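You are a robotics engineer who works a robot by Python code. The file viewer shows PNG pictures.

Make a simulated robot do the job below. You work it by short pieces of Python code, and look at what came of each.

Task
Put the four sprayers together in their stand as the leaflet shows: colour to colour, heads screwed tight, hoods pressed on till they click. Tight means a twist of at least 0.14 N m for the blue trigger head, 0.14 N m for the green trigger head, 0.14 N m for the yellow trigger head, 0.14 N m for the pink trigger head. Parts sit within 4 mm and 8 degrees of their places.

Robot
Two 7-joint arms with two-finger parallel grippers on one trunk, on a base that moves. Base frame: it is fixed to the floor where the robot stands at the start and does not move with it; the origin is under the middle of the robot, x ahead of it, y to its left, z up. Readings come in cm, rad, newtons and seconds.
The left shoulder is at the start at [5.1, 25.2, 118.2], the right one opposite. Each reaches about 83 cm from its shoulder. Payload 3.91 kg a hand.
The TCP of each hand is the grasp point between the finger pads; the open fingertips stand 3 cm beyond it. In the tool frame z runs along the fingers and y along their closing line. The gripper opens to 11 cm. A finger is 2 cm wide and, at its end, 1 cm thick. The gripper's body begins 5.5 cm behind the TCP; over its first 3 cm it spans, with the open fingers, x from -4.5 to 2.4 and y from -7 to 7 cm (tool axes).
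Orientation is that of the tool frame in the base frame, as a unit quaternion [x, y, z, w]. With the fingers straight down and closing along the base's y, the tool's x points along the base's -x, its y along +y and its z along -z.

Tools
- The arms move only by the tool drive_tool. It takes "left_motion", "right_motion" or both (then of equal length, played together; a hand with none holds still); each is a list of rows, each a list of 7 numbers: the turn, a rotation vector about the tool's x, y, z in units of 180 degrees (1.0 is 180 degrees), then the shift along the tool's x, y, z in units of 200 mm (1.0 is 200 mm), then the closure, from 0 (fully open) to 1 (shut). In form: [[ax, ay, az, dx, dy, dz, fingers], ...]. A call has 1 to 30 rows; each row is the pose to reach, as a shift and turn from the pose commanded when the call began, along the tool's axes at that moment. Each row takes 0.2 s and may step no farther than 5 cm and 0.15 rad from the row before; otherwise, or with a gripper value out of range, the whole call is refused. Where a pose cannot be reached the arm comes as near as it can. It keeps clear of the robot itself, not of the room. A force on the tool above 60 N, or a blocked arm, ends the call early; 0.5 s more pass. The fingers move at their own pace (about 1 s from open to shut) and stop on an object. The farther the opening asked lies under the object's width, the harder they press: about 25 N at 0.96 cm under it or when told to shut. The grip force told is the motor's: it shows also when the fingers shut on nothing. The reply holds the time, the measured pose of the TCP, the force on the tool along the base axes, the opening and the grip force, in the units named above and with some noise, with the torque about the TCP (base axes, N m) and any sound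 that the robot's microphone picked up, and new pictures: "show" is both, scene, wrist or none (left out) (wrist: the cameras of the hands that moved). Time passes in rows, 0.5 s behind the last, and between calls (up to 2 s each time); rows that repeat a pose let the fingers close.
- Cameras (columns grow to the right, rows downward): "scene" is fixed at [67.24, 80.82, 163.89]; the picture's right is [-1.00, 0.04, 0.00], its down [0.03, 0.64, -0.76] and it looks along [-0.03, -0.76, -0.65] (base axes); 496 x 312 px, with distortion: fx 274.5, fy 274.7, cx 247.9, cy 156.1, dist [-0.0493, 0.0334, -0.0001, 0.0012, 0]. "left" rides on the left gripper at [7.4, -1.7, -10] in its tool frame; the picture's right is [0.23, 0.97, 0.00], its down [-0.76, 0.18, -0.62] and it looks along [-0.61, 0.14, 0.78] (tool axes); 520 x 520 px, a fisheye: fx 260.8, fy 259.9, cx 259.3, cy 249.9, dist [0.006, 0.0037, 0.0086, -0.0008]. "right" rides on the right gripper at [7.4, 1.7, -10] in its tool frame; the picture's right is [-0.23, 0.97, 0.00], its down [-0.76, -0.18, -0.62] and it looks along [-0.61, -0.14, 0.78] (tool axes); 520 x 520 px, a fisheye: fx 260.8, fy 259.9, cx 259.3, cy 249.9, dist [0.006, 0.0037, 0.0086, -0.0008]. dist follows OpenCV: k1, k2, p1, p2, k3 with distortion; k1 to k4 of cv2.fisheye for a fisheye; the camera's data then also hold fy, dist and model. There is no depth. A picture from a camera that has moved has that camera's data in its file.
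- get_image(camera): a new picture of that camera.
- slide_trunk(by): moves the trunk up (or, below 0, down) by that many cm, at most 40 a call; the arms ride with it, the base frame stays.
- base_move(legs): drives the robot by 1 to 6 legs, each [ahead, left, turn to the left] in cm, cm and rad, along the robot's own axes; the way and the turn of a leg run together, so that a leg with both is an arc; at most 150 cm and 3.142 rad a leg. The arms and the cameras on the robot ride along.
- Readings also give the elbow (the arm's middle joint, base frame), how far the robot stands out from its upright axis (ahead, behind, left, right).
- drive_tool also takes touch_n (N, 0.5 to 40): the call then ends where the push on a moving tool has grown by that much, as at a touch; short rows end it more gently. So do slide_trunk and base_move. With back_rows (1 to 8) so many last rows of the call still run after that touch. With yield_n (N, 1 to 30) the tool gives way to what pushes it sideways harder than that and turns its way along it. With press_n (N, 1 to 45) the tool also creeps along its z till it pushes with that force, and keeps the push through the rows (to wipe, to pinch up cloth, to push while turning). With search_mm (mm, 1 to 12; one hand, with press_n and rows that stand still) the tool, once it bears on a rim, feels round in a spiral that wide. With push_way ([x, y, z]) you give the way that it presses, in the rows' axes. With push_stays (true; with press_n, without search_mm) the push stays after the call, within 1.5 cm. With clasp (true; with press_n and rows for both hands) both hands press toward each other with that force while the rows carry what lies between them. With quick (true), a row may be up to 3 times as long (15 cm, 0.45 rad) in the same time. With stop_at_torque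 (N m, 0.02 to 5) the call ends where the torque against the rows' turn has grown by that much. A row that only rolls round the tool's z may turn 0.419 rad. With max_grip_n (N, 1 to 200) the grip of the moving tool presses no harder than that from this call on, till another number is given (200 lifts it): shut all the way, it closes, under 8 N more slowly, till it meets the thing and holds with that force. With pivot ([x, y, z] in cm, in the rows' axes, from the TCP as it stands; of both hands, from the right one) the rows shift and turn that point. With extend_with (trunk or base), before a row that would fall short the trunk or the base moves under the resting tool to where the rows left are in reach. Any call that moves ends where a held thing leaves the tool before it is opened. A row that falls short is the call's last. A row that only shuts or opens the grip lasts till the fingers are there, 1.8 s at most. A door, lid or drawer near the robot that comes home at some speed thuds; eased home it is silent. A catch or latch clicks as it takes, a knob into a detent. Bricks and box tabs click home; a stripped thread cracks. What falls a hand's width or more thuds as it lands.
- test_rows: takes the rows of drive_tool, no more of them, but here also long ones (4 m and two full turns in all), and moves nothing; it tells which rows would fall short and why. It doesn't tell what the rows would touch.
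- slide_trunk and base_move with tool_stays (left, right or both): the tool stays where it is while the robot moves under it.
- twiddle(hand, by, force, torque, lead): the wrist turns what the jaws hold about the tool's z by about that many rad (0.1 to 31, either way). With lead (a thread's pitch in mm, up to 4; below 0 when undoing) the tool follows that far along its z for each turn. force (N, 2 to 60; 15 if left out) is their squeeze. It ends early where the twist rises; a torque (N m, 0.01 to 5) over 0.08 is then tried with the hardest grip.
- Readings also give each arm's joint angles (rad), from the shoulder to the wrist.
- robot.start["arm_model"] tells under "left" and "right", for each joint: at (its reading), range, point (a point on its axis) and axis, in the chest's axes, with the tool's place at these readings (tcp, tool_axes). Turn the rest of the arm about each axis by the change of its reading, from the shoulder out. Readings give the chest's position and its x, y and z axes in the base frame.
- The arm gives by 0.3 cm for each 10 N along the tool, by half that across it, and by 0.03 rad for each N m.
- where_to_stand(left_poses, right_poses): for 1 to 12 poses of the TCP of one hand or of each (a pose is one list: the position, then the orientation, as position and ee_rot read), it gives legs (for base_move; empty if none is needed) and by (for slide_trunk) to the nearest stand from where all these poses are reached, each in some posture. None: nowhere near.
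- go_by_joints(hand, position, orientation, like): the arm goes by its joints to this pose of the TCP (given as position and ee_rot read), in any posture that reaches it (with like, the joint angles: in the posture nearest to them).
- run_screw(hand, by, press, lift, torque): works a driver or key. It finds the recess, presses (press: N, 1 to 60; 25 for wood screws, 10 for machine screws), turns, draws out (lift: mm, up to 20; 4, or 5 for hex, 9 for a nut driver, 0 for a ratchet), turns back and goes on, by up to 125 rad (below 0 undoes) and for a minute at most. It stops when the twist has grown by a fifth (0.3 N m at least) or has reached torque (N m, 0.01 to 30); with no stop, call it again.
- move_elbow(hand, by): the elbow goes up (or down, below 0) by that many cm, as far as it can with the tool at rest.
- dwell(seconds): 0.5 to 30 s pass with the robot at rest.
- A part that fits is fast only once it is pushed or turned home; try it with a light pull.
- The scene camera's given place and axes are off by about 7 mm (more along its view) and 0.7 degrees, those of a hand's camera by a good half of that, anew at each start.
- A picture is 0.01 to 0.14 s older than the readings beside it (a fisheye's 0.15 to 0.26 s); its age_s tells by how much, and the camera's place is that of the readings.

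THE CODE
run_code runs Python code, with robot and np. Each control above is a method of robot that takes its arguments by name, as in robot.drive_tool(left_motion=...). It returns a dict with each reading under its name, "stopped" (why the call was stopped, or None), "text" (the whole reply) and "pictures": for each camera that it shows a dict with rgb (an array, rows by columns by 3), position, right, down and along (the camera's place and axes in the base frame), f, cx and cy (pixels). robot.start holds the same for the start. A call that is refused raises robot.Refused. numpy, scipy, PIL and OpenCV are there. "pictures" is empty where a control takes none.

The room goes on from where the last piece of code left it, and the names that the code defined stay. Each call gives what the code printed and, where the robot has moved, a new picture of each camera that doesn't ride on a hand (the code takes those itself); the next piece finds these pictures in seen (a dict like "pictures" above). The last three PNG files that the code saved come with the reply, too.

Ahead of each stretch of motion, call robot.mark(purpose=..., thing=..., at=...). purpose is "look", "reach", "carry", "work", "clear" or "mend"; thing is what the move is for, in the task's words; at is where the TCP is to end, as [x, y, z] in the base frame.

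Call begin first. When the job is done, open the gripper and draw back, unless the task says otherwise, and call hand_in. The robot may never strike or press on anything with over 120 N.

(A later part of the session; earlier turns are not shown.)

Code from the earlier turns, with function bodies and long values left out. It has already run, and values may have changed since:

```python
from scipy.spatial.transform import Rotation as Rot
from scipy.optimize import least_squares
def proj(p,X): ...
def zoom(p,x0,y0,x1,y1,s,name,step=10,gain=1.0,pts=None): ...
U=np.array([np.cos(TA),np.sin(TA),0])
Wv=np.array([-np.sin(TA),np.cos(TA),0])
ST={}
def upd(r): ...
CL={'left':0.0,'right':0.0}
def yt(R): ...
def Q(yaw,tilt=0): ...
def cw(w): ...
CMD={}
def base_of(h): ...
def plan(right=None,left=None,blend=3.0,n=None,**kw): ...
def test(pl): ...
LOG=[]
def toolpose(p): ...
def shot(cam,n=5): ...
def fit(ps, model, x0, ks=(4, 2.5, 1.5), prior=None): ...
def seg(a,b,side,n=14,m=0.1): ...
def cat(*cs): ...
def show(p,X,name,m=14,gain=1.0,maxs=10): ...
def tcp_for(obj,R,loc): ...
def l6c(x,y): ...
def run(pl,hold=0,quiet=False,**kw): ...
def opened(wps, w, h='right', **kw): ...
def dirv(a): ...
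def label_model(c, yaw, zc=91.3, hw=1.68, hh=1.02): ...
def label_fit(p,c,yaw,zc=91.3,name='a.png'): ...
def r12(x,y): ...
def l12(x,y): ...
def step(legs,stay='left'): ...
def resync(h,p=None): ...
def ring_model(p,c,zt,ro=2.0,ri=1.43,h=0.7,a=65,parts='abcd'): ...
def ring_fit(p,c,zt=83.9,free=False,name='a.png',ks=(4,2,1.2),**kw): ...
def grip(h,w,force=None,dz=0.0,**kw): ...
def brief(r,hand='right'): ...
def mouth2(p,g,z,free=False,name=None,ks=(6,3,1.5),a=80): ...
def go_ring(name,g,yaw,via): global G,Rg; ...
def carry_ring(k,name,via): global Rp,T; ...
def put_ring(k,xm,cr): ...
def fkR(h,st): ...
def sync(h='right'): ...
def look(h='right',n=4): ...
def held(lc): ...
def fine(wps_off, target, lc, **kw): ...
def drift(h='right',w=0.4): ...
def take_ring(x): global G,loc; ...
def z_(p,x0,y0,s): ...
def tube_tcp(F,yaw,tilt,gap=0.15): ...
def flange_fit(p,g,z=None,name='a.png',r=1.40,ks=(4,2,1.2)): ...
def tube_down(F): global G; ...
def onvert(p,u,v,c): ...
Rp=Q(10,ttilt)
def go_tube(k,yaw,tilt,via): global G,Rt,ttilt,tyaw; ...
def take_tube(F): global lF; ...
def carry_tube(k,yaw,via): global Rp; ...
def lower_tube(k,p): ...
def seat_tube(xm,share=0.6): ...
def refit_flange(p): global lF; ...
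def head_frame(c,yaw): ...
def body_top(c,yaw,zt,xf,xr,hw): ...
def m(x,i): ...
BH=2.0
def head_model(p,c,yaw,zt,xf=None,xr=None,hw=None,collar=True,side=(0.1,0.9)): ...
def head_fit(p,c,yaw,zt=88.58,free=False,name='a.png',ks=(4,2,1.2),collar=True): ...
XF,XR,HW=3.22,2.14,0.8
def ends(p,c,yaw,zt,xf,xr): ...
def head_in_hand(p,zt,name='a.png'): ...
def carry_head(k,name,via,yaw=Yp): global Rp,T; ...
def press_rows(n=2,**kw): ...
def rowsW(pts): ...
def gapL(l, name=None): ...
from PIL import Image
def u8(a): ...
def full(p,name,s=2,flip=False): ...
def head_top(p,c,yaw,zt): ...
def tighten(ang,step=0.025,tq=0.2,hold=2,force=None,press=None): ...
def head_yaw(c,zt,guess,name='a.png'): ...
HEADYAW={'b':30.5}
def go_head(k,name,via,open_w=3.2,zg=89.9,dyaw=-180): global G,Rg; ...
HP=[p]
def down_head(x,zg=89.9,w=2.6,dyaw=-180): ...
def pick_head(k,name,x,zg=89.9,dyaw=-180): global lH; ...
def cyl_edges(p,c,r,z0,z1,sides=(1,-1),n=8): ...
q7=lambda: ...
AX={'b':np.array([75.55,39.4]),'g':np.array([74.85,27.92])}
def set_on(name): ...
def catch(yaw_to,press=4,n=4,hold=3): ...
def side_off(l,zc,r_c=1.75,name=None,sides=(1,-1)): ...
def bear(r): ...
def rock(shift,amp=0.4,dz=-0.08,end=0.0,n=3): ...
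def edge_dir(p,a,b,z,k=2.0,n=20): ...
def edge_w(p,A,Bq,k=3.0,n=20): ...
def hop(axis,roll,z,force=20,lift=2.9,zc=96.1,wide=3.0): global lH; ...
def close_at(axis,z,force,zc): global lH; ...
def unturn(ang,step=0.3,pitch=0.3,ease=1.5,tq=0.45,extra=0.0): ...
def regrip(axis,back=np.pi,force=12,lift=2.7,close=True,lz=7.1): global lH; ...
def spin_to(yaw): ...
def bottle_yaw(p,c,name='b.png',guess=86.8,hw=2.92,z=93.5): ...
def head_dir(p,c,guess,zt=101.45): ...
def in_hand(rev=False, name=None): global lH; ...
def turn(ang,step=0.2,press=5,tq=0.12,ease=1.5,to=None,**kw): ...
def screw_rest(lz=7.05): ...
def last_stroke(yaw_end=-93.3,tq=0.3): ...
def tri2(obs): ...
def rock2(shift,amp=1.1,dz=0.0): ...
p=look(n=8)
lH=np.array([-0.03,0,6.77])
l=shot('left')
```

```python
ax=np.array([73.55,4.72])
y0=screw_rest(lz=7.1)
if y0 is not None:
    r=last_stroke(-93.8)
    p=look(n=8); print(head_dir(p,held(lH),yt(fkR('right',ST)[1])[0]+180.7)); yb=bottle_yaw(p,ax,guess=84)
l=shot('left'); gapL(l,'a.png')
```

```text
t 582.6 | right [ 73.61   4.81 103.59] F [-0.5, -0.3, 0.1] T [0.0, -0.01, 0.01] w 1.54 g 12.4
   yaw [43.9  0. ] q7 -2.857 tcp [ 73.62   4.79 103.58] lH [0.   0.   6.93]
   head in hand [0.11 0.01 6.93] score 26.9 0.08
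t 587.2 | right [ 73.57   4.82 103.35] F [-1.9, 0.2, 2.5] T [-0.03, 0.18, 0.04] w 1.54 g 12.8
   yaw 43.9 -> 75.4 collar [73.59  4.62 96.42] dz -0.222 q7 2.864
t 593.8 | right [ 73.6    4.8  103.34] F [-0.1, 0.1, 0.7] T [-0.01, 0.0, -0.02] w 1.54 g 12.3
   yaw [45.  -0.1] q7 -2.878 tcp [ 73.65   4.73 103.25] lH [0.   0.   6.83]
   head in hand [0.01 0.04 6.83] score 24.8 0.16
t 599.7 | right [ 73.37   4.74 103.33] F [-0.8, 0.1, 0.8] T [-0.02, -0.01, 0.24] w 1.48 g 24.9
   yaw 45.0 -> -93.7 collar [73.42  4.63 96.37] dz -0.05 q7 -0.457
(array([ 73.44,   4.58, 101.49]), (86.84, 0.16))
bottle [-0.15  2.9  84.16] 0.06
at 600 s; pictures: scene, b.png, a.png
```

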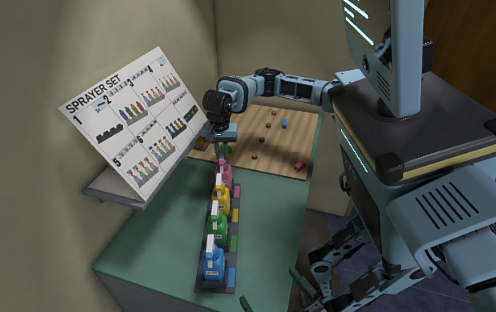

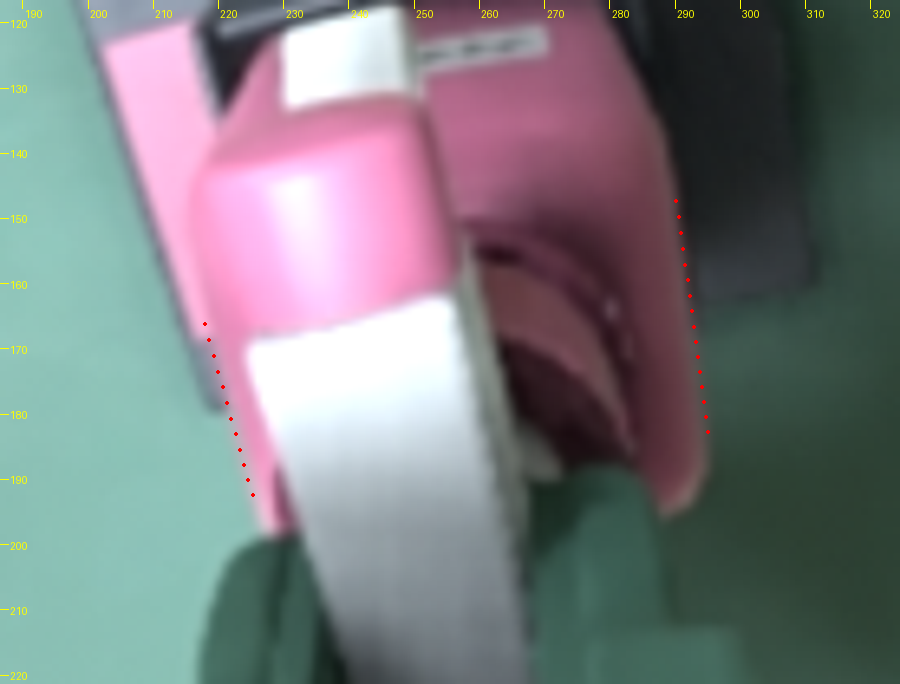

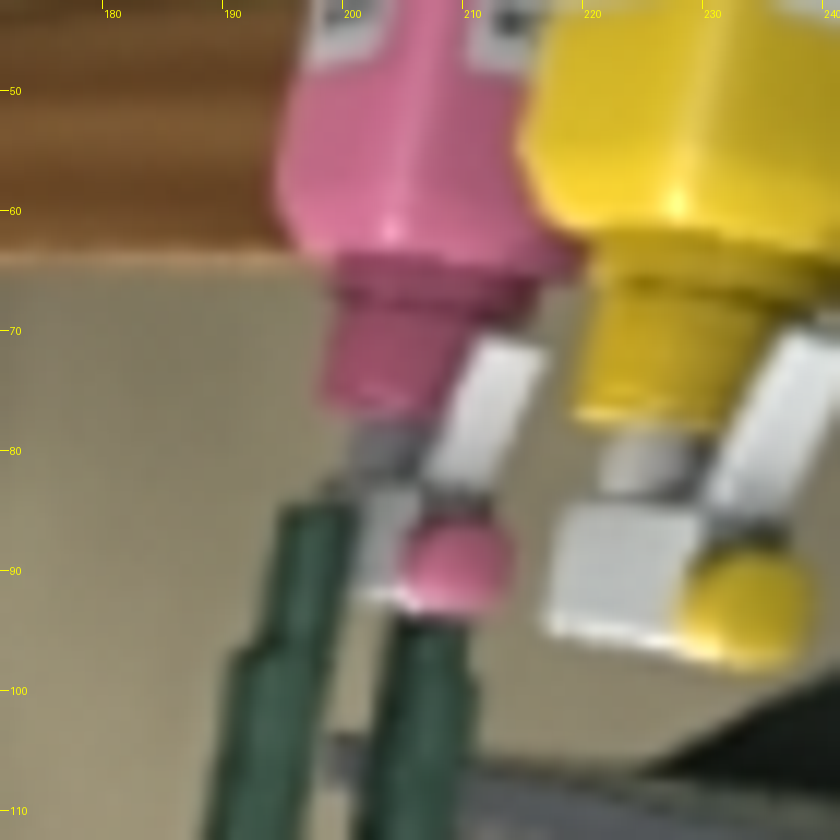

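```python
HEADYAW['p']=86.8; AX['p']=np.array([73.5,4.7])
def sheet(items,name,s=9,gain=1.0,cols=2):
    ims=[zoom(p_,cx-r,cy-r,cx+r,cy+r,540/(2*r),'t.png',gain=g) for p_,cx,cy,r,g in items]
    rows=(len(ims)+cols-1)//cols; W=Image.new('RGB',(540*cols,540*rows))
    for i,im in enumerate(ims): W.paste(im,(540*(i%cols),540*(i//cols)))
    W.save(name)
sheet([(HP[0],186,208,36,1.1),(HP[0],450,220,36,1.0),(HP[2],72,210,36,1.1),(HP[2],416,155,40,1.1)],'a.png')
sheet([(HP[1],36,100,36,1.1),(HP[1],402,36,36,1.0)],'b.png')
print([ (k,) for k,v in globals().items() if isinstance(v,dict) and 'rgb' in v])
```

```text
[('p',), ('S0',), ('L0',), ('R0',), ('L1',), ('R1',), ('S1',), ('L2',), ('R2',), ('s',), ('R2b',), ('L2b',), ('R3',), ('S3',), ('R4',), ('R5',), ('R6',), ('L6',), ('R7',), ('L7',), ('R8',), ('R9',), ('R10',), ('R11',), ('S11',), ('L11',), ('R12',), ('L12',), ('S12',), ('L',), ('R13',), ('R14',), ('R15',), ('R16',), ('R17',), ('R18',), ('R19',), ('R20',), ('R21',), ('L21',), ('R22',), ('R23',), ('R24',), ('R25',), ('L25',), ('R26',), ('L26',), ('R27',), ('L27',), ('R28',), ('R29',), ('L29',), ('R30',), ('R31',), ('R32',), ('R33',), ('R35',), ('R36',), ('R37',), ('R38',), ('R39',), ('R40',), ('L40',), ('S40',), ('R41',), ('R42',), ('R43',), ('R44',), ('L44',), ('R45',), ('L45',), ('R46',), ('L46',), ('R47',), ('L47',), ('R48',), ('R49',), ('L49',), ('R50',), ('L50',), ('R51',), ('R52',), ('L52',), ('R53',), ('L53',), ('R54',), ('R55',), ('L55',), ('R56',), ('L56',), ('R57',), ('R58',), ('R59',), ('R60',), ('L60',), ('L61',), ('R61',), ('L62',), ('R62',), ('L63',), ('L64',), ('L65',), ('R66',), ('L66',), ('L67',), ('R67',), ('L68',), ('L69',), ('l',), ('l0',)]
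at 600 s; pictures: a.png, t.png, b.png
```

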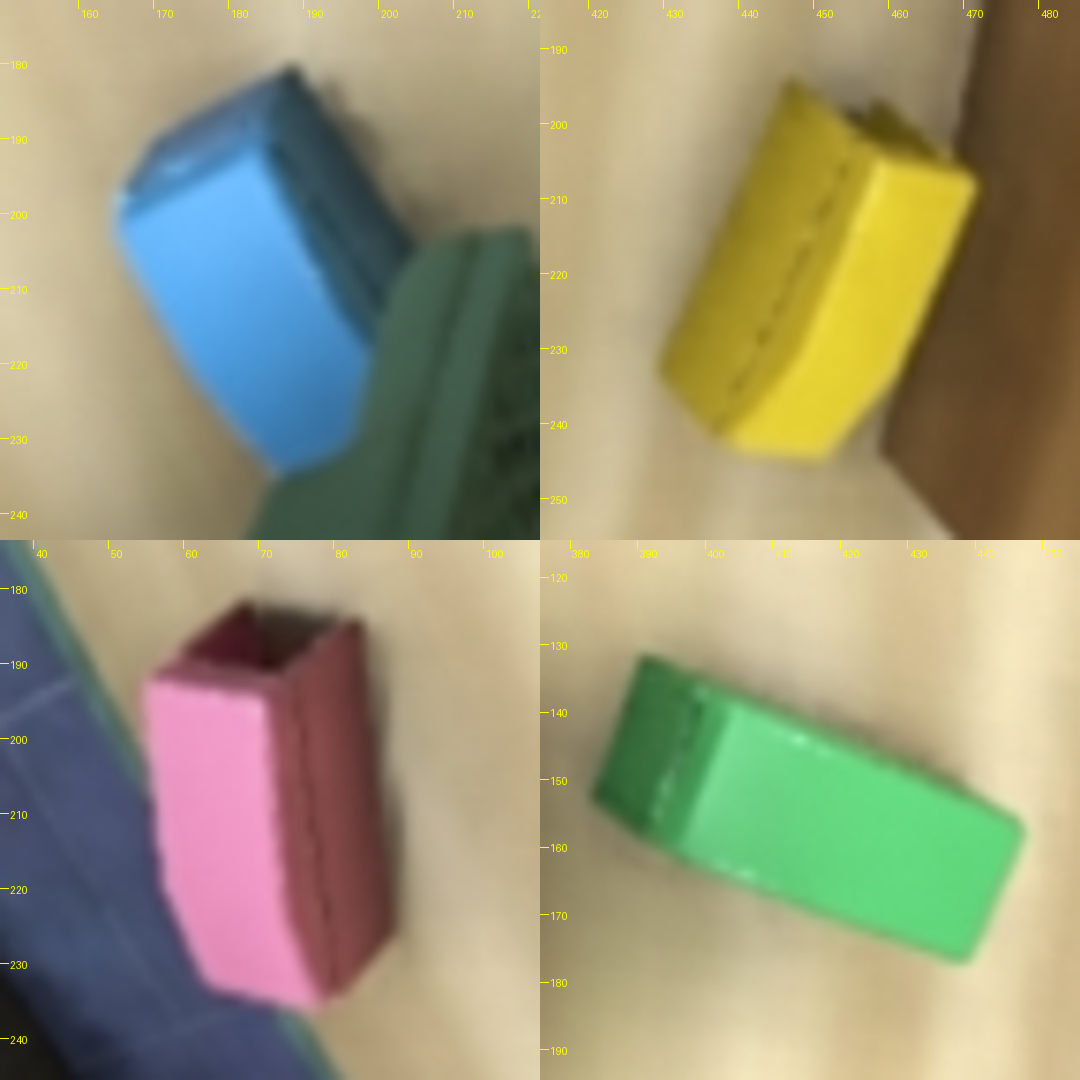

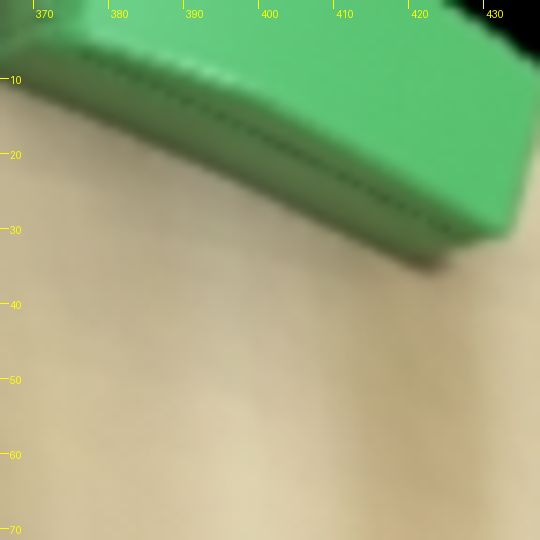

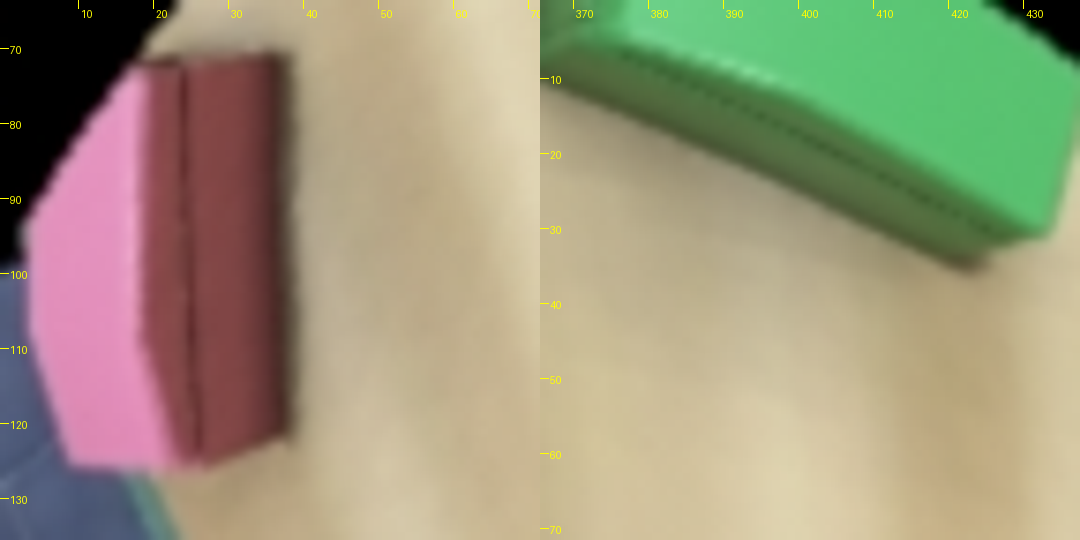

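```python
ZB=83.2
def hpt(c,yaw,D,code,zb=ZB):
    L,W,hr,hm,hf,xm=D; f=np.r_[np.cos(np.radians(yaw)),np.sin(np.radians(yaw)),0]; s=np.array([-f[1],f[0],0])
    x={'F':L/2,'R':-L/2,'M':-L/2+xm}[code[0]]; y={'l':W/2,'r':-W/2}[code[1]]; z=0 if code[2]=='b' else {'F':hf,'R':hr,'M':hm}[code[0]]
    return np.r_[c[:2],zb]+x*f+y*s+[0,0,z]
obs=[('p',HP[2],{'Frb':(83.7,184),'Flb':(68.5,181.5),'Rrb':(88.5,225),'Frt':(71,194),'Flt':(54.5,192.3),'Rrt':(78,236.5),'Rlt':(63,233.5),'Mrt':(73.5,221),'Mlt':(57,219.5)}),
('p',HP[1],{'Frb':(37.5,70.5),'Rrb':(38,122),'Rrt':(23.5,126),'Rlt':(8.7,125.5),'Mrt':(18,108.5),'Frt':(18.5,72.5)}),
('g',HP[2],{'Rlb':(390.5,131.3),'Rrb':(383,152.5),'Rlt':(404,138),'Rrt':(396,160.5),'Flt':(447.3,157),'Frt':(438.5,177.3)}),
('g',HP[1],{'Frb':(423,35),'Frt':(433,30.5),'Mrt':(399,12.5),'Rrt':(375,4.5)}),
('y',HP[0],{'Flb':(447,193.7),'Rlb':(429.3,233),'Frb':(458.5,197),'Flt':(459,204.5),'Frt':(471.7,207.5),'Rlt':(439,243),'Rrt':(451.5,244.8),'Mlt':(449,230.5),'Mrt':(461,233)}),
('b',HP[0],{'Rlb':(188.7,180),'Rrb':(170,191),'Rlt':(184,191),'Rrt':(165,201.5),'Frt':(186.5,235.5)})]
K='bgyp'; x0=np.r_[5.3,2.2,2.0,2.6,2.2,1.8, 43.4,-39.8,-94, 73.3,-21,-37, 67.5,-55.5,50, 41.3,-7.2,50]
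def res(x):
    o=[]
    for k,p_,d in obs:
        i=6+3*K.index(k)
        for code,uv in d.items(): o+=list(proj(p_,hpt(x[i:i+2],x[i+2],x[:6],code)[None])[0]-uv)
    return np.array(o)
s_=least_squares(res,x0,loss='soft_l1'); print(s_.x.round(2),np.abs(s_.fun).mean(),np.abs(s_.fun).max())
HDIM=s_.x[:6]; HO={k:s_.x[6+3*i:9+3*i] for i,k in enumerate(K)}; print(HO)
print(s_.fun.round(1))
```

```text
[   5.32    2.2     2.26    2.66    2.41    2.02   43.27  -39.8  -104.91
   73.54  -20.78  -42.51   67.46  -55.6    52.71   41.31   -7.07   42.63] 0.8685138470462226 9.205003019605954
{'b': array([  43.26511537,  -39.79589845, -104.90864882]), 'g': array([ 73.54448393, -20.7754791 , -42.50529497]), 'y': array([ 67.45662581, -55.59993802,  52.71212266]), 'p': array([41.30641479, -7.06648075, 42.63041941])}
[-0.3  0.9 -1.1  0.6 -0.7  0.8  0.1  1.3  0.1 -0.2  0.3  0.6 -0.1 -0.2
  0.3  3.   0.9  0.8 -1.1 -1.1 -0.7 -2.2 -0.7 -0.2  0.  -0.5  0.6 -1.7
  0.8 -0.4  0.7  0.2  0.5  0.4 -1.1 -0.2 -1.9  0.4 -0.1 -0.1 -0.4  0.2
 -5.1 -2.   0.5  0.7  2.3  0.2  0.5 -1.6  0.1  0.3  0.5 -0.9  1.2 -0.
 -0.   0.  -0.1 -0.1 -0.1  0.3 -0.  -0.2 -0.9  0.5 -0.3 -0.2  0.8  1.
 -0.3 -2.5 -0.2  0.3 -2.2 -2.4  1.4  9.2]
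at 600 s; pictures: none, as the robot has not moved
```

```python
drift(); P0,R0_=base_of('right'); k='g'; Rg=Q(HO[k][2]-180); G=np.array([*HO[k][:2],87.2])
wps=[(P0+[0,0,4.5],R0_),([68.5,-7,106],Q(-130)),([68.5,-17,100],Q(-190),cw(4.2)),(G+[0,0,5.0],Rg)]
pl=opened(wps,3.0,blend=3,ease=3); t=test(pl)
def shelf_clear(pl):
    out=[]
    for P,R in zip(pl['right'][0],pl['right'][1]):
        pts=[[x,y,z] for x in(-4.5,2.4) for y in(-7,7) for z in(-5.5,-8.5,-11)]+[[9.6,1.7+d,z] for d in(-2.2,2.2) for z in(-8,-12)]+[[5.5*np.cos(a),5.5*np.sin(a),z] for a in np.arange(0,6.28,0.8) for z in(-13,-17,-21)]
        X=P+R.apply(pts); u=X[:,:2]@U[:2]; w=X[:,:2]@Wv[:2]; z=X[:,2]
        du=np.where(z<107.4,77.4-u,77.8+0.57*(z-107.4)-u); d=np.sqrt(np.maximum(du,0)**2+np.maximum(14-w,0)**2+np.maximum(104.5-z,0)**2)
        dr=np.sqrt(np.maximum(85-u,0)**2+np.maximum(z-92.4,0)**2)
        out.append((d.min(),dr.min()))
    return np.min(out,0).round(1)
print(shelf_clear(pl))
if 'every row' in t['text'] and shelf_clear(pl).min()>1.2:
    robot.mark(purpose='clear',thing='pink trigger head',at=list(P0+[0,0,4.5]))
    robot.mark(purpose='reach',thing='green hood',at=list(G))
    run(pl,hold=2); p=look(n=8); HP.append(p); full(p,'b.png'); zoom(p,200,110,320,250,8,'a.png')
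```

```text
21 rows: every row is in reach
[1.3 6.5]
t 604.7 | right [ 73.55 -20.73  92.22] F [0.1, 0.5, 0.9] T [0.03, 0.0, 0.03] w 4.2 g 0.1
   yaw,tilt [137.2   0.2] q [1.616, 1.253, -1.424, 1.571, -1.662, 1.422, 1.115] elbow [44.22, -28.92, 115.95] err [0.01 0.05 0.02]
at 605 s; pictures: scene, b.png, a.png
```

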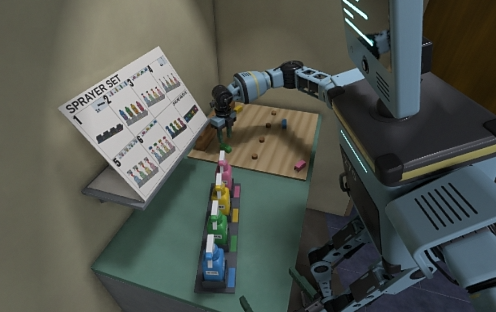

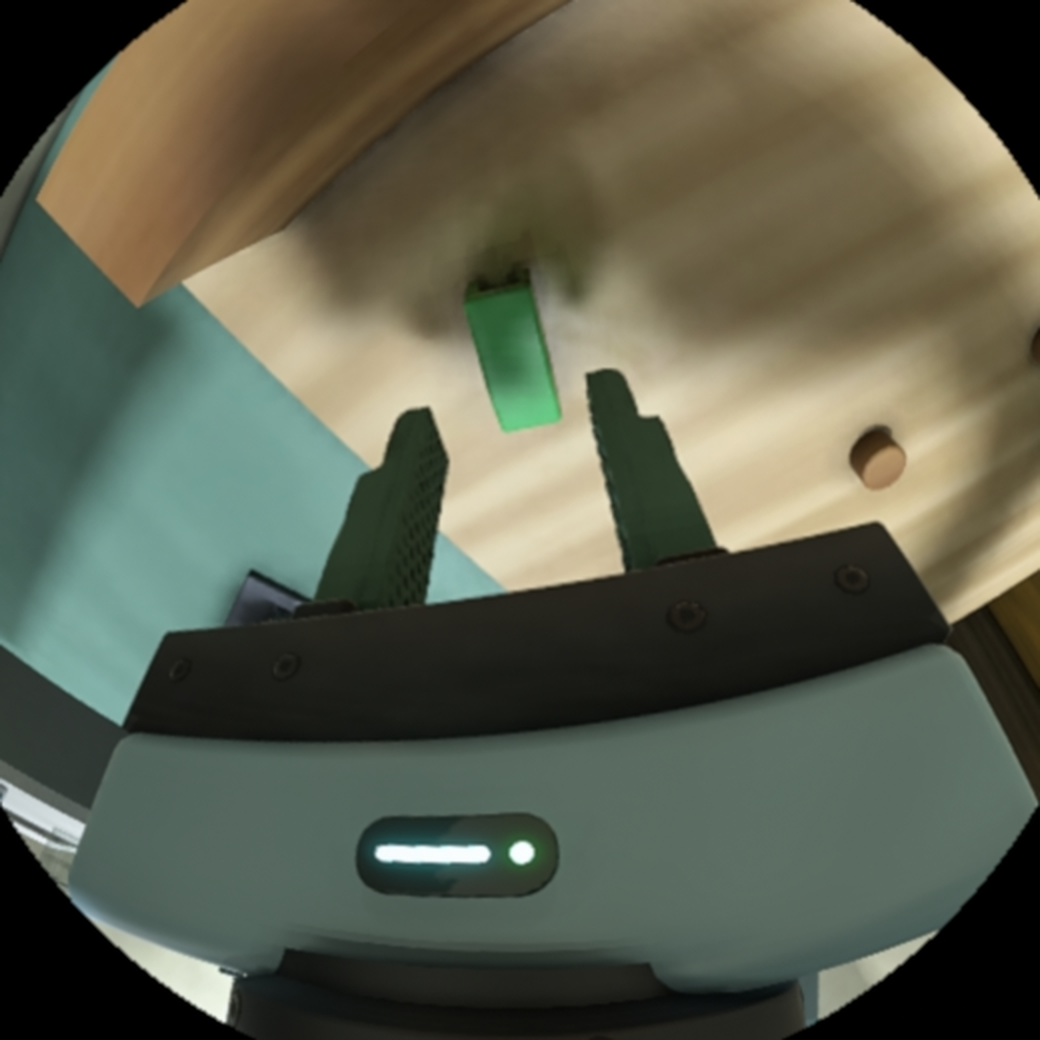

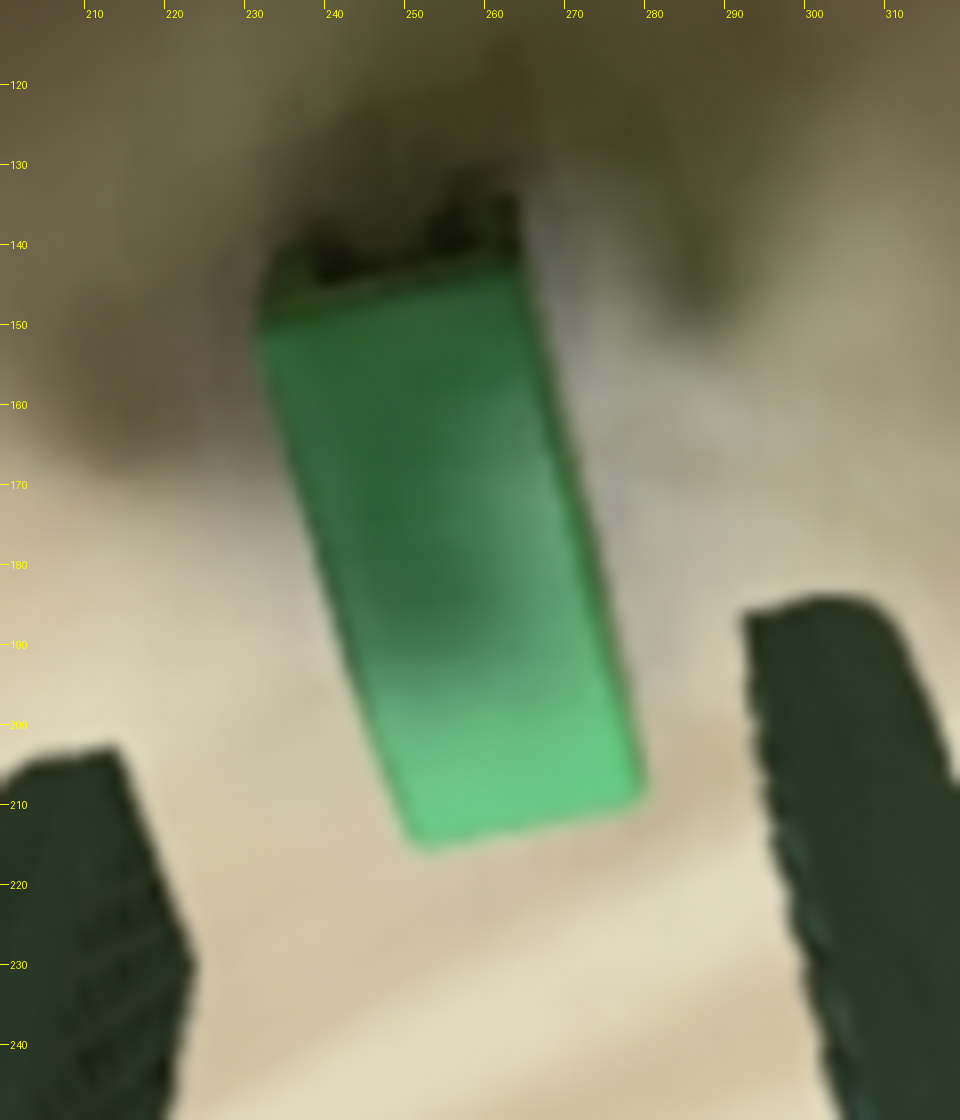

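```python
def hood_frame(c,yaw):
    f=np.r_[np.cos(np.radians(yaw)),np.sin(np.radians(yaw)),0]; return f,np.array([-f[1],f[0],0])
def hood_model(p,c,yaw,D,zb=ZB,parts='lrFR'):
    f,s=hood_frame(c,yaw); H=lambda code:hpt(c,yaw,D,code,zb); o=[]; cs=(p['position']-np.r_[c[:2],zb])@s
    for nm,sg in(('l',1),('r',-1)):
        if nm not in parts: continue
        if sg*cs>D[1]/2: o.append(seg(H('F'+nm+'b'),H('R'+nm+'b'),sg*s,20))
        else: o+=[seg(H('F'+nm+'t'),H('M'+nm+'t'),sg*s,13),seg(H('M'+nm+'t'),H('R'+nm+'t'),sg*s,7)]
    if 'F' in parts: o.append(seg(H('Flt'),H('Frt'),f,10,.15))
    if 'R' in parts: o.append(seg(H('Rlt'),H('Rrt'),-f,10,.15))
    return cat(*o)
D=HDIM.copy()
def mk(x): return np.r_[x[3],x[4],D[2:]]
x,e=fit(p,lambda x,i:hood_model(p,x[:2],x[2],mk(x)),[*HO['g'],5.3,2.2],ks=(4,2,1.2)); print(x.round(3),e)
pts=np.array([hpt(x[:2],x[2],mk(x),c) for c in('Flb','Frb')])
show(p,np.vstack([hood_model(p,x[:2],x[2],mk(x))[0],pts]),'a.png',m=20,gain=1.8)
zoom(p,224,122,276,162,20,'b.png',gain=3.5)
```

```text
[ 73.51  -20.761 -41.754   5.202   2.234] 0.09667609830500601
at 605 s; pictures: a.png, b.png
```

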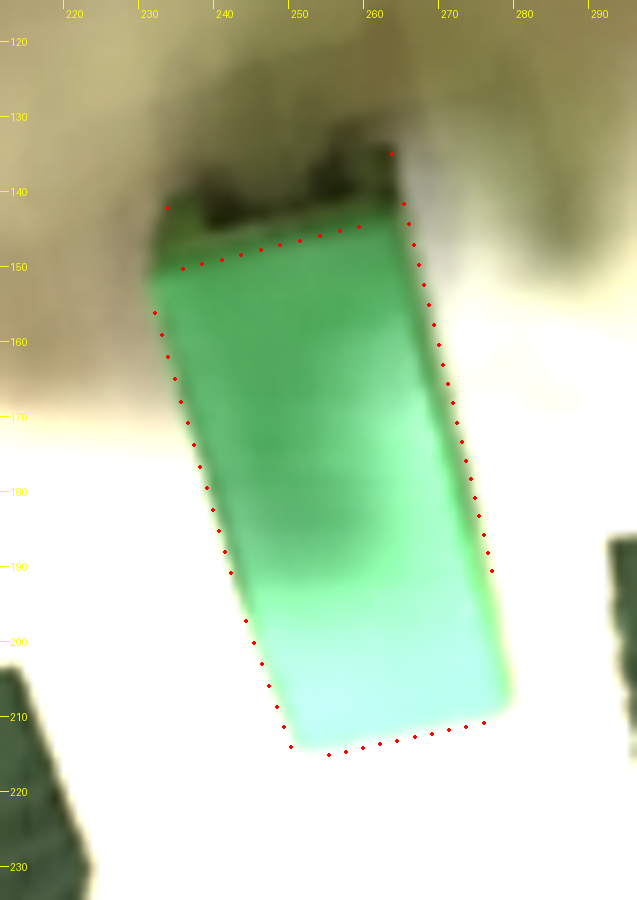

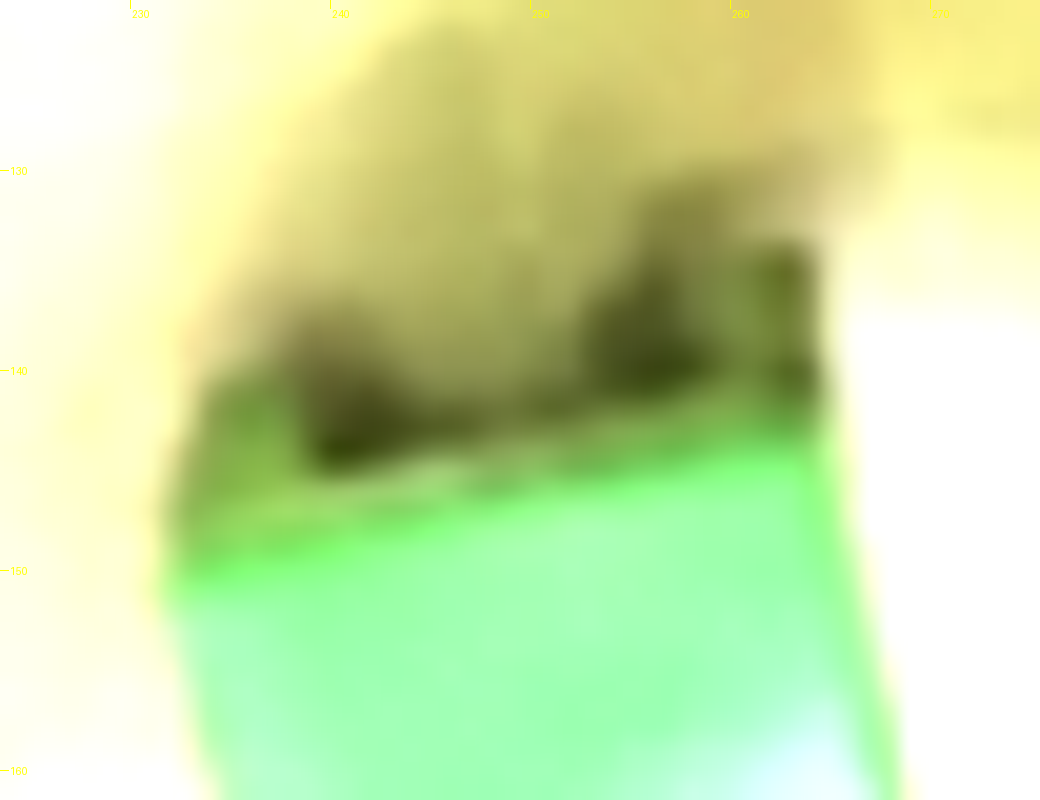

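```python
D=np.array([5.22,2.22,2.26,2.66,2.41,2.02]); HO['g']=x[:3]
def hood_in_hand(p,lz,name='b.png',guess=0.0):
    # hood's bottom centre in the tool frame, for a hood held square with its front at tool +x
    P,R=toolpose(p)
    def m(y,i):
        def H(code):
            q=hpt([0,0],0,D,code,0); return P+R.apply([y[0]+q[0],y[1]-q[1],lz-q[2]])
        ex,ey=R.apply([1,0,0]),R.apply([0,1,0]); a=H('Flt'); b=H('Mlt')
        return cat(seg(H('Flt'),H('Frt'),ex,10,.15),seg(H('Rlt'),H('Rrt'),-ex,10,.15),seg(a,a+0.4*(b-a),-ey,8))
    y,e=fit(p,m,[guess,0],ks=(4,2,1.2)); print('   hood in hand',y.round(3),round(lz,2),round(e,2))
    if name: show(p,m(y,0)[0],name,m=35,gain=1.4)
    return np.array([y[0],y[1],lz])
def pick_hood(k,name,zg=87.15):
    global lO
    c=HO[k]; sync(); Rg=Q(c[2]-180); G=np.array([c[0],c[1],zg])
    pl=plan(right=[(G+[0,0,3.0],Rg,cw(4.0)),(G,Rg,cw(3.3))],blend=1.5,ease=2); robot.mark(purpose='reach',thing=name,at=list(G))
    r=run(pl,hold=1); P,R=fkR('right',ST); print('tcp',P.round(2),np.round(yt(R),1))
    p=look(); y,e=fit(p,lambda y,i:hood_model(p,y[:2],y[2],D,parts='lFR'),c,ks=(4,2,1.2)); print('hood',y.round(2),round(e,2))
    show(p,hood_model(p,y[:2],y[2],D)[0],'a.png',m=45,gain=1.4)
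    d=R.inv().apply(np.r_[y[:2],P[2]]-P); print('offset in tool',d.round(2))
    if r['stopped'] or e>0.6 or np.linalg.norm(d[:2])>0.45: print('NOT closing'); return p
    Pc,Rc=base_of('right'); corr=np.r_[y[:2]-P[:2],zg-P[2]]*0.7
    r=upd(robot.drive_tool(right_motion=[[0,0,0,*(Rc.inv().apply(corr)/20),1.0]],max_grip_n=20)); LOG.append(r); CL['right']=1.0; CMD['right']=(Pc+corr,Rc); brief(r)
    p=look(); P,R=fkR('right',ST); lO=hood_in_hand(p,P[2]-ZB); print('tilt',np.round(yt(R),2)); return p
p=pick_hood('g','green hood')
```

```text
t 606.3 | right [ 73.49 -20.93  87.  ] F [0.3, -0.6, 0.1] T [0.01, -0.01, 0.01] w 3.34 g 0.0
   yaw,tilt [138.1  -0.3] q [1.525, 1.215, -1.45, 1.517, -1.7, 1.311, 1.094] elbow [45.04, -28.29, 114.42] err [-0.02 -0.17 -0.15]
tcp [ 73.51 -20.8   87.08] [ 1.381e+02 -1.000e-01]
hood [ 73.49 -20.73 -42.3 ] 0.17
offset in tool [-0.07 -0.04 -0.  ]
t 607.2 | right [ 73.57 -20.84  87.11] F [-0.6, 0.1, -0.4] T [0.0, 0.01, 0.01] w 2.24 g 19.7
   hood in hand [-0.051 -0.01 ] 4.01 0.09
tilt [ 1.3797e+02 -1.1000e-01]
at 607 s; pictures: scene, a.png, b.png
```

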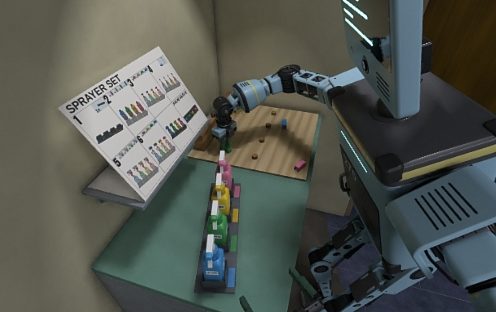

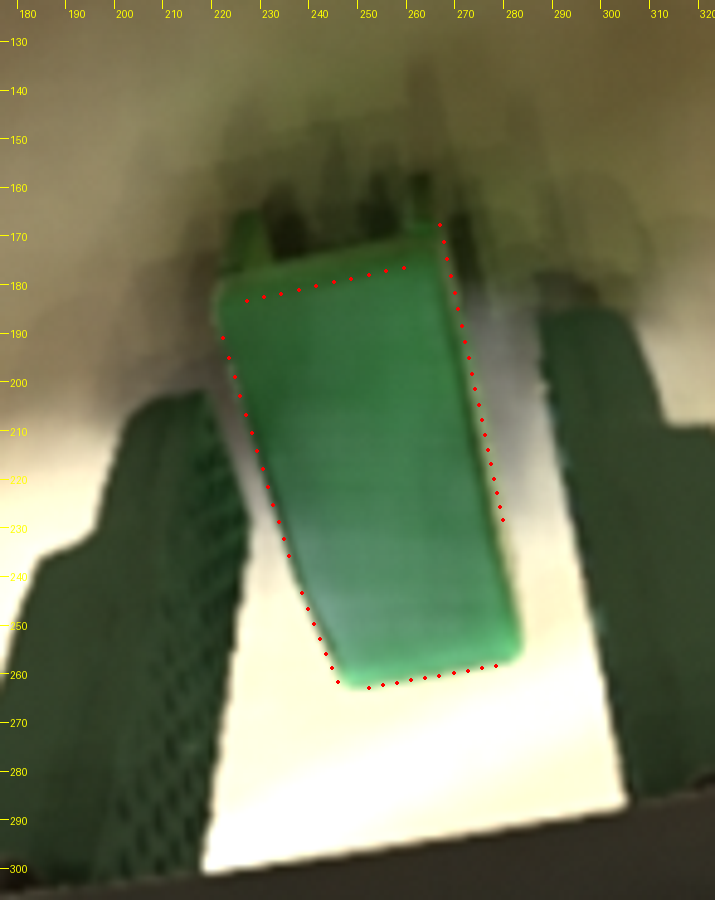

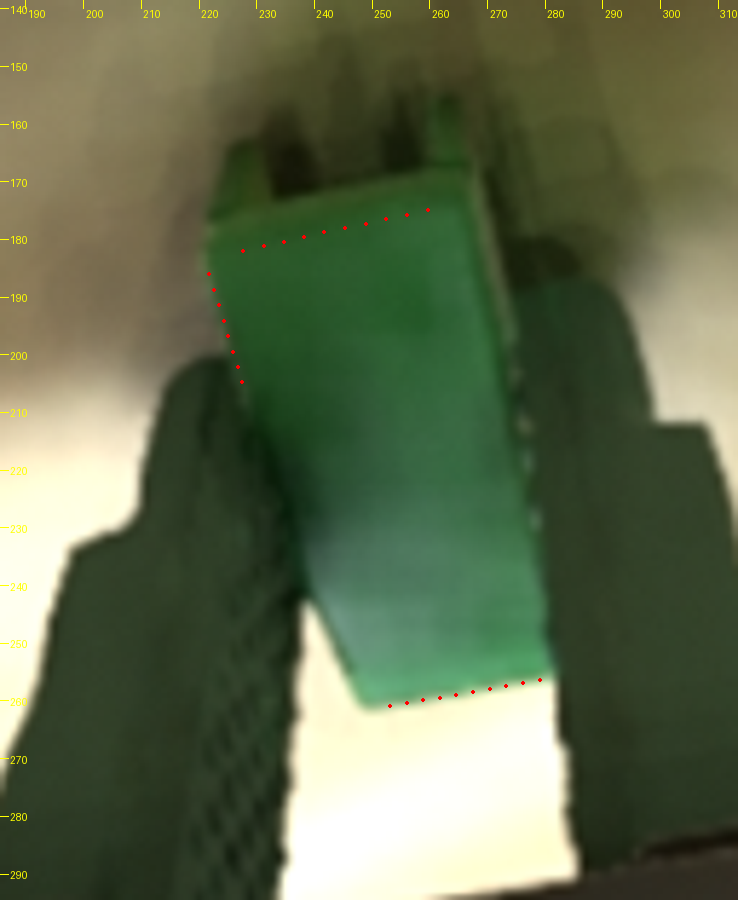

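```python
ZT=101.55
def head_meas(p,k,name='a.png'):
    c=AX[k]; yw=HEADYAW[k]
    def m(y,i):
        O,f,s,z=head_frame(y[:2],y[2]); cs=(p['position']-O)@s; o=[]; zt=y[3]
        for sg in(1,-1):
            if sg*cs>HW: o.append(seg(O+XF*f+sg*HW*s+(zt-BH)*z,O-XR*f+sg*HW*s+(zt-BH)*z,sg*s,10))
            o.append(seg(O+XF*f+sg*HW*s+zt*z,O-XR*f+sg*HW*s+zt*z,sg*s,20)) if sg*cs<=HW else None
        o+=[seg(O+XF*f-HW*s+zt*z,O+XF*f+HW*s+zt*z,f,10,.2),seg(O-XR*f-HW*s+zt*z,O-XR*f+HW*s+zt*z,-f,10,.2)]
        return cat(*o)
    y,e=fit(p,lambda y,i:m(np.r_[y,ZT],i),[c[0],c[1],yw],ks=(5,2.5,1.3)); y2,e2=fit(p,m,[*y,ZT],ks=(1.5,1.2))
    print('head',y.round(3),round(e,2),'free z',y2.round(3),round(e2,2))
    if name: show(p,m(np.r_[y,ZT],0)[0],name,m=30)
    return y,y2
def carry_hood(k,name,via,lift=3.5):
    global Rp
    drift(w=0.3); P,R=CMD['right']; Rp=Q(HEADYAW[k]-180); f,s=hood_frame(0,HEADYAW[k])
    C=np.r_[AX[k],0]+0.1*f; T=tcp_for(C+[0,0,ZT],Rp,lO); H=T+Rp.apply([-0.8,-3.9,0])+[0,0,0.9]
    pl=plan(right=[(P+[0,0,lift],R)]+via+[(H+[-1.5,-5,0.6],Rp),(H,Rp)],blend=3,ease=3); t=test(pl); cl=shelf_clear(pl); print('clear',cl)
    if 'every row' not in t['text'] or cl[0]<1.2: return None
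    robot.mark(purpose='carry',thing=name,at=list(T-[0,0,1.6]))
    r=run(pl,hold=2); p=look(n=8); y=head_meas(p,k); hood_in_hand(p,lO[2],name=None,guess=lO[0]); zoom(p,170,80,390,300,4.5,'b.png',step=20)
    return p,y
res_=carry_hood('g','green hood',[([68.5,-17,98],Q(-195)),([66.5,-4,106.5],Q(-145)),([67.5,10,107.3],Q(-112))])
```

```text
22 rows: every row is in reach
clear [2.2 3.5]
t 612.1 | right [ 71.13  27.72 106.54] F [0.5, 0.4, -0.2] T [0.0, 0.01, 0.02] w 2.24 g 19.6
   yaw,tilt [-92.8   0.2] q [1.92, 0.213, -1.388, 1.569, -1.576, 1.758, -0.115] elbow [63.36, -1.47, 119.91] err [0.17 0.17 0.08]
head [74.836 27.972 87.617] 0.2 free z [ 74.784  28.057  87.725 101.866] 0.12
   hood in hand [-0.073 -0.041] 4.01 0.17
at 612 s; pictures: scene, a.png, b.png
```

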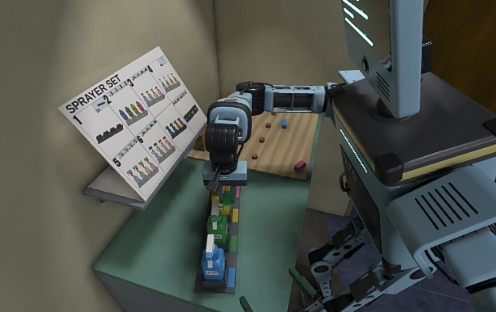

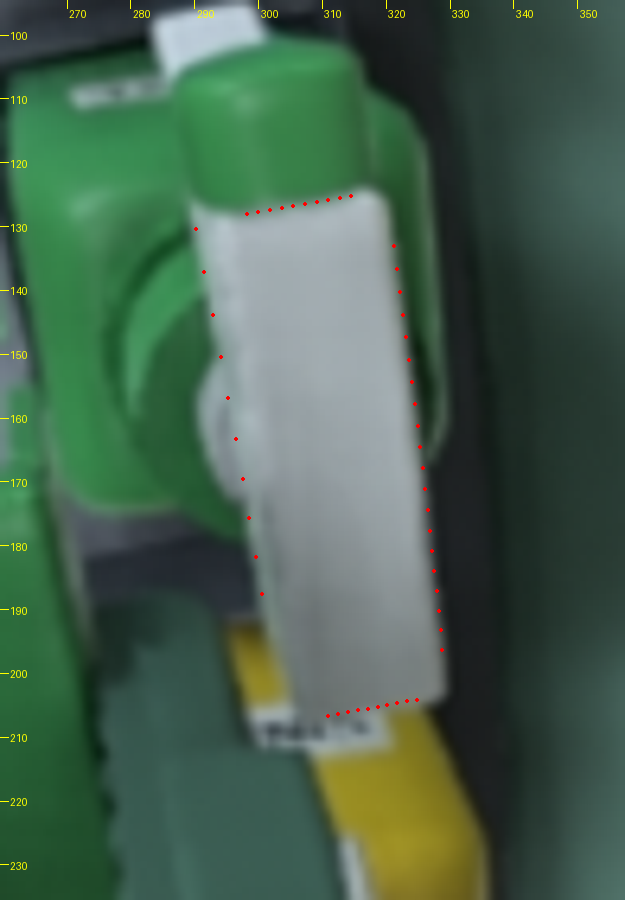

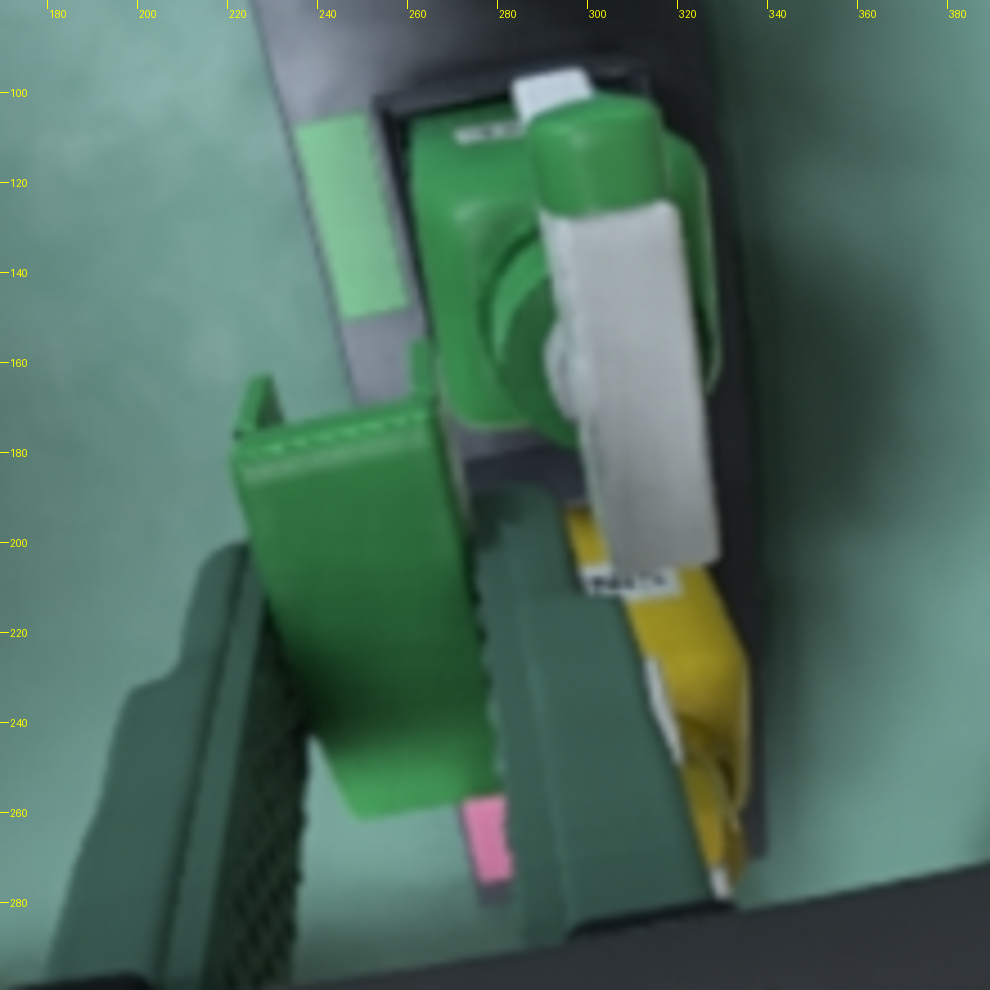

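```python
ZT=101.65
hy=np.array([74.82,28.0,87.7]); lO=np.array([-0.06,-0.02,4.01])
def hood_pose(hy,tA,zA,roll,along=-0.12):
    f,s=hood_frame(0,hy[2]); R=Q(hy[2]-180)*Rot.from_rotvec([-np.radians(roll),0,0])
    A=np.r_[hy[:2],ZT+zA]+along*f-tA*s; return A-R.apply(lO+[0,-0.83,0]),R
def hood_state(hy):
    f,s=hood_frame(0,hy[2]); P,R=fkR('right',ST); O=np.r_[hy[:2],ZT]; A=P+R.apply(lO+[0,-0.83,0])-O; Bq=P+R.apply(lO+[0,0.83,0])-O; ex=R.apply([1,0,0])
    o=np.array([A@f,-A@s,A[2],Bq[2],np.degrees(np.arctan2(ex[1],ex[0]))-hy[2],np.degrees(np.arcsin(ex[2]))]); print('   along, tA, zA, zB, dyaw, pitch',o.round(2)); return o
def hook1(hy):
    sync()
    pl=plan(right=[hood_pose(hy,-2.6,0.35,15),hood_pose(hy,-1.45,-0.2,15)],v=1.0,w=0.1,ease=1.5,blend=0.6); t=test(pl)
    if 'every row' not in t['text']: return
    r=run(pl,hold=1); hood_state(hy); return r
r=hook1(hy)
def views(name='a.png'):
    l=shot('left'); p=look(n=6); c=np.round(proj(l,[*hy[:2],ZT])[0]).astype(int)
    a=zoom(l,c[0]-30,c[1]-30,c[0]+30,c[1]+30,10,'t.png',gain=1.4).rotate(180); b=zoom(p,195,110,315,230,5,'t.png',gain=1.3)
    W=Image.new('RGB',(1200,600)); W.paste(a,(0,0)); W.paste(b,(600,0)); W.save(name); import os; os.remove('t.png'); return l,p
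l,p=views()
```

```text
6 rows: every row is in reach
t 613.7 | right [ 72.97  27.85 105.33] F [-0.7, -2.2, 1.1] T [-0.04, 0.0, -0.05] w 2.24 g 19.6
   yaw,tilt [-92.3  -0.1] q [1.936, 0.236, -1.464, 1.682, -1.808, 1.667, -0.054] elbow [63.01, -2.29, 120.33] err [-0.18 -0.16 -0.21]
   along, tA, zA, zB, dyaw, pitch [-0.27 -1.51 -0.31  0.11 -0.19  0.04]
at 614 s; pictures: scene, a.png
```

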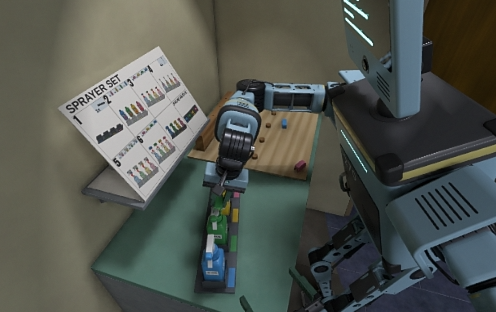

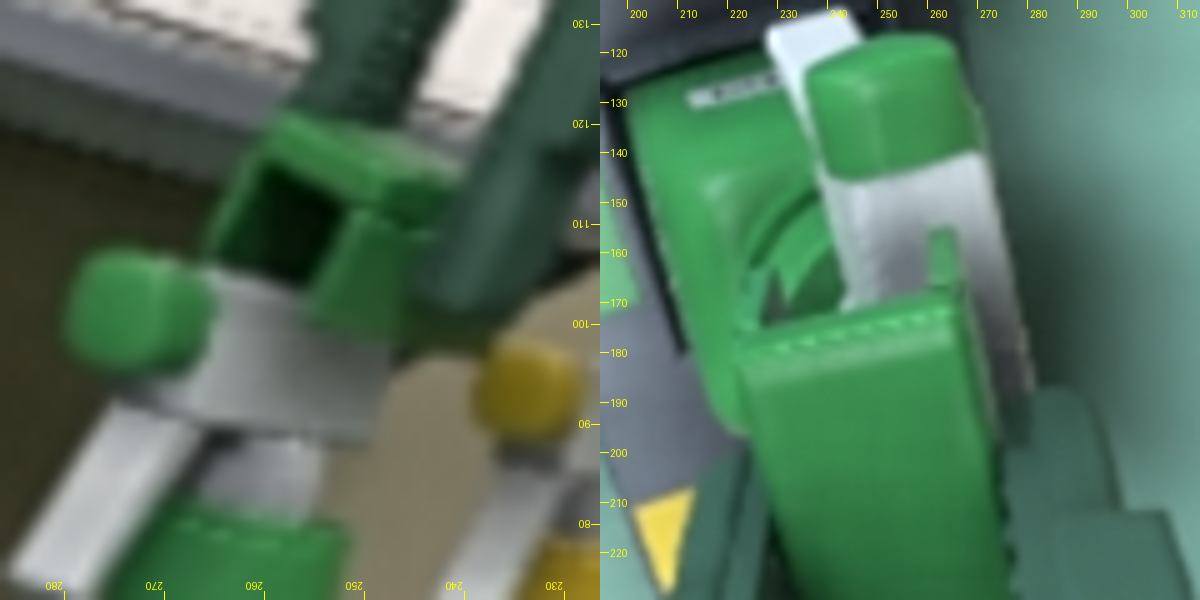

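```python
def head_part(p,hy,name='b.png'):
    def m(y,i):
        O,f,s,z=head_frame(y[:2],hy[2]); return cat(seg(O+XF*f-HW*s+ZT*z,O+0.6*f-HW*s+ZT*z,-s,14),seg(O+XF*f-HW*s+ZT*z,O+XF*f+HW*s+ZT*z,f,10,.2))
    y,e=fit(p,m,hy[:2],ks=(4,2,1.3)); print('   head now',y.round(2),'moved',(y-hy[:2]).round(2),round(e,2))
    if name: show(p,m(y,0)[0],name,m=30)
    return y
y=head_part(p,hy); hood_in_hand(p,lO[2],name=None,guess=lO[0])
```

```text
head now [75.04 27.99] moved [ 0.22 -0.01] 0.13
   hood in hand [-0.048 -0.054] 4.01 0.1
at 614 s; pictures: b.png
```

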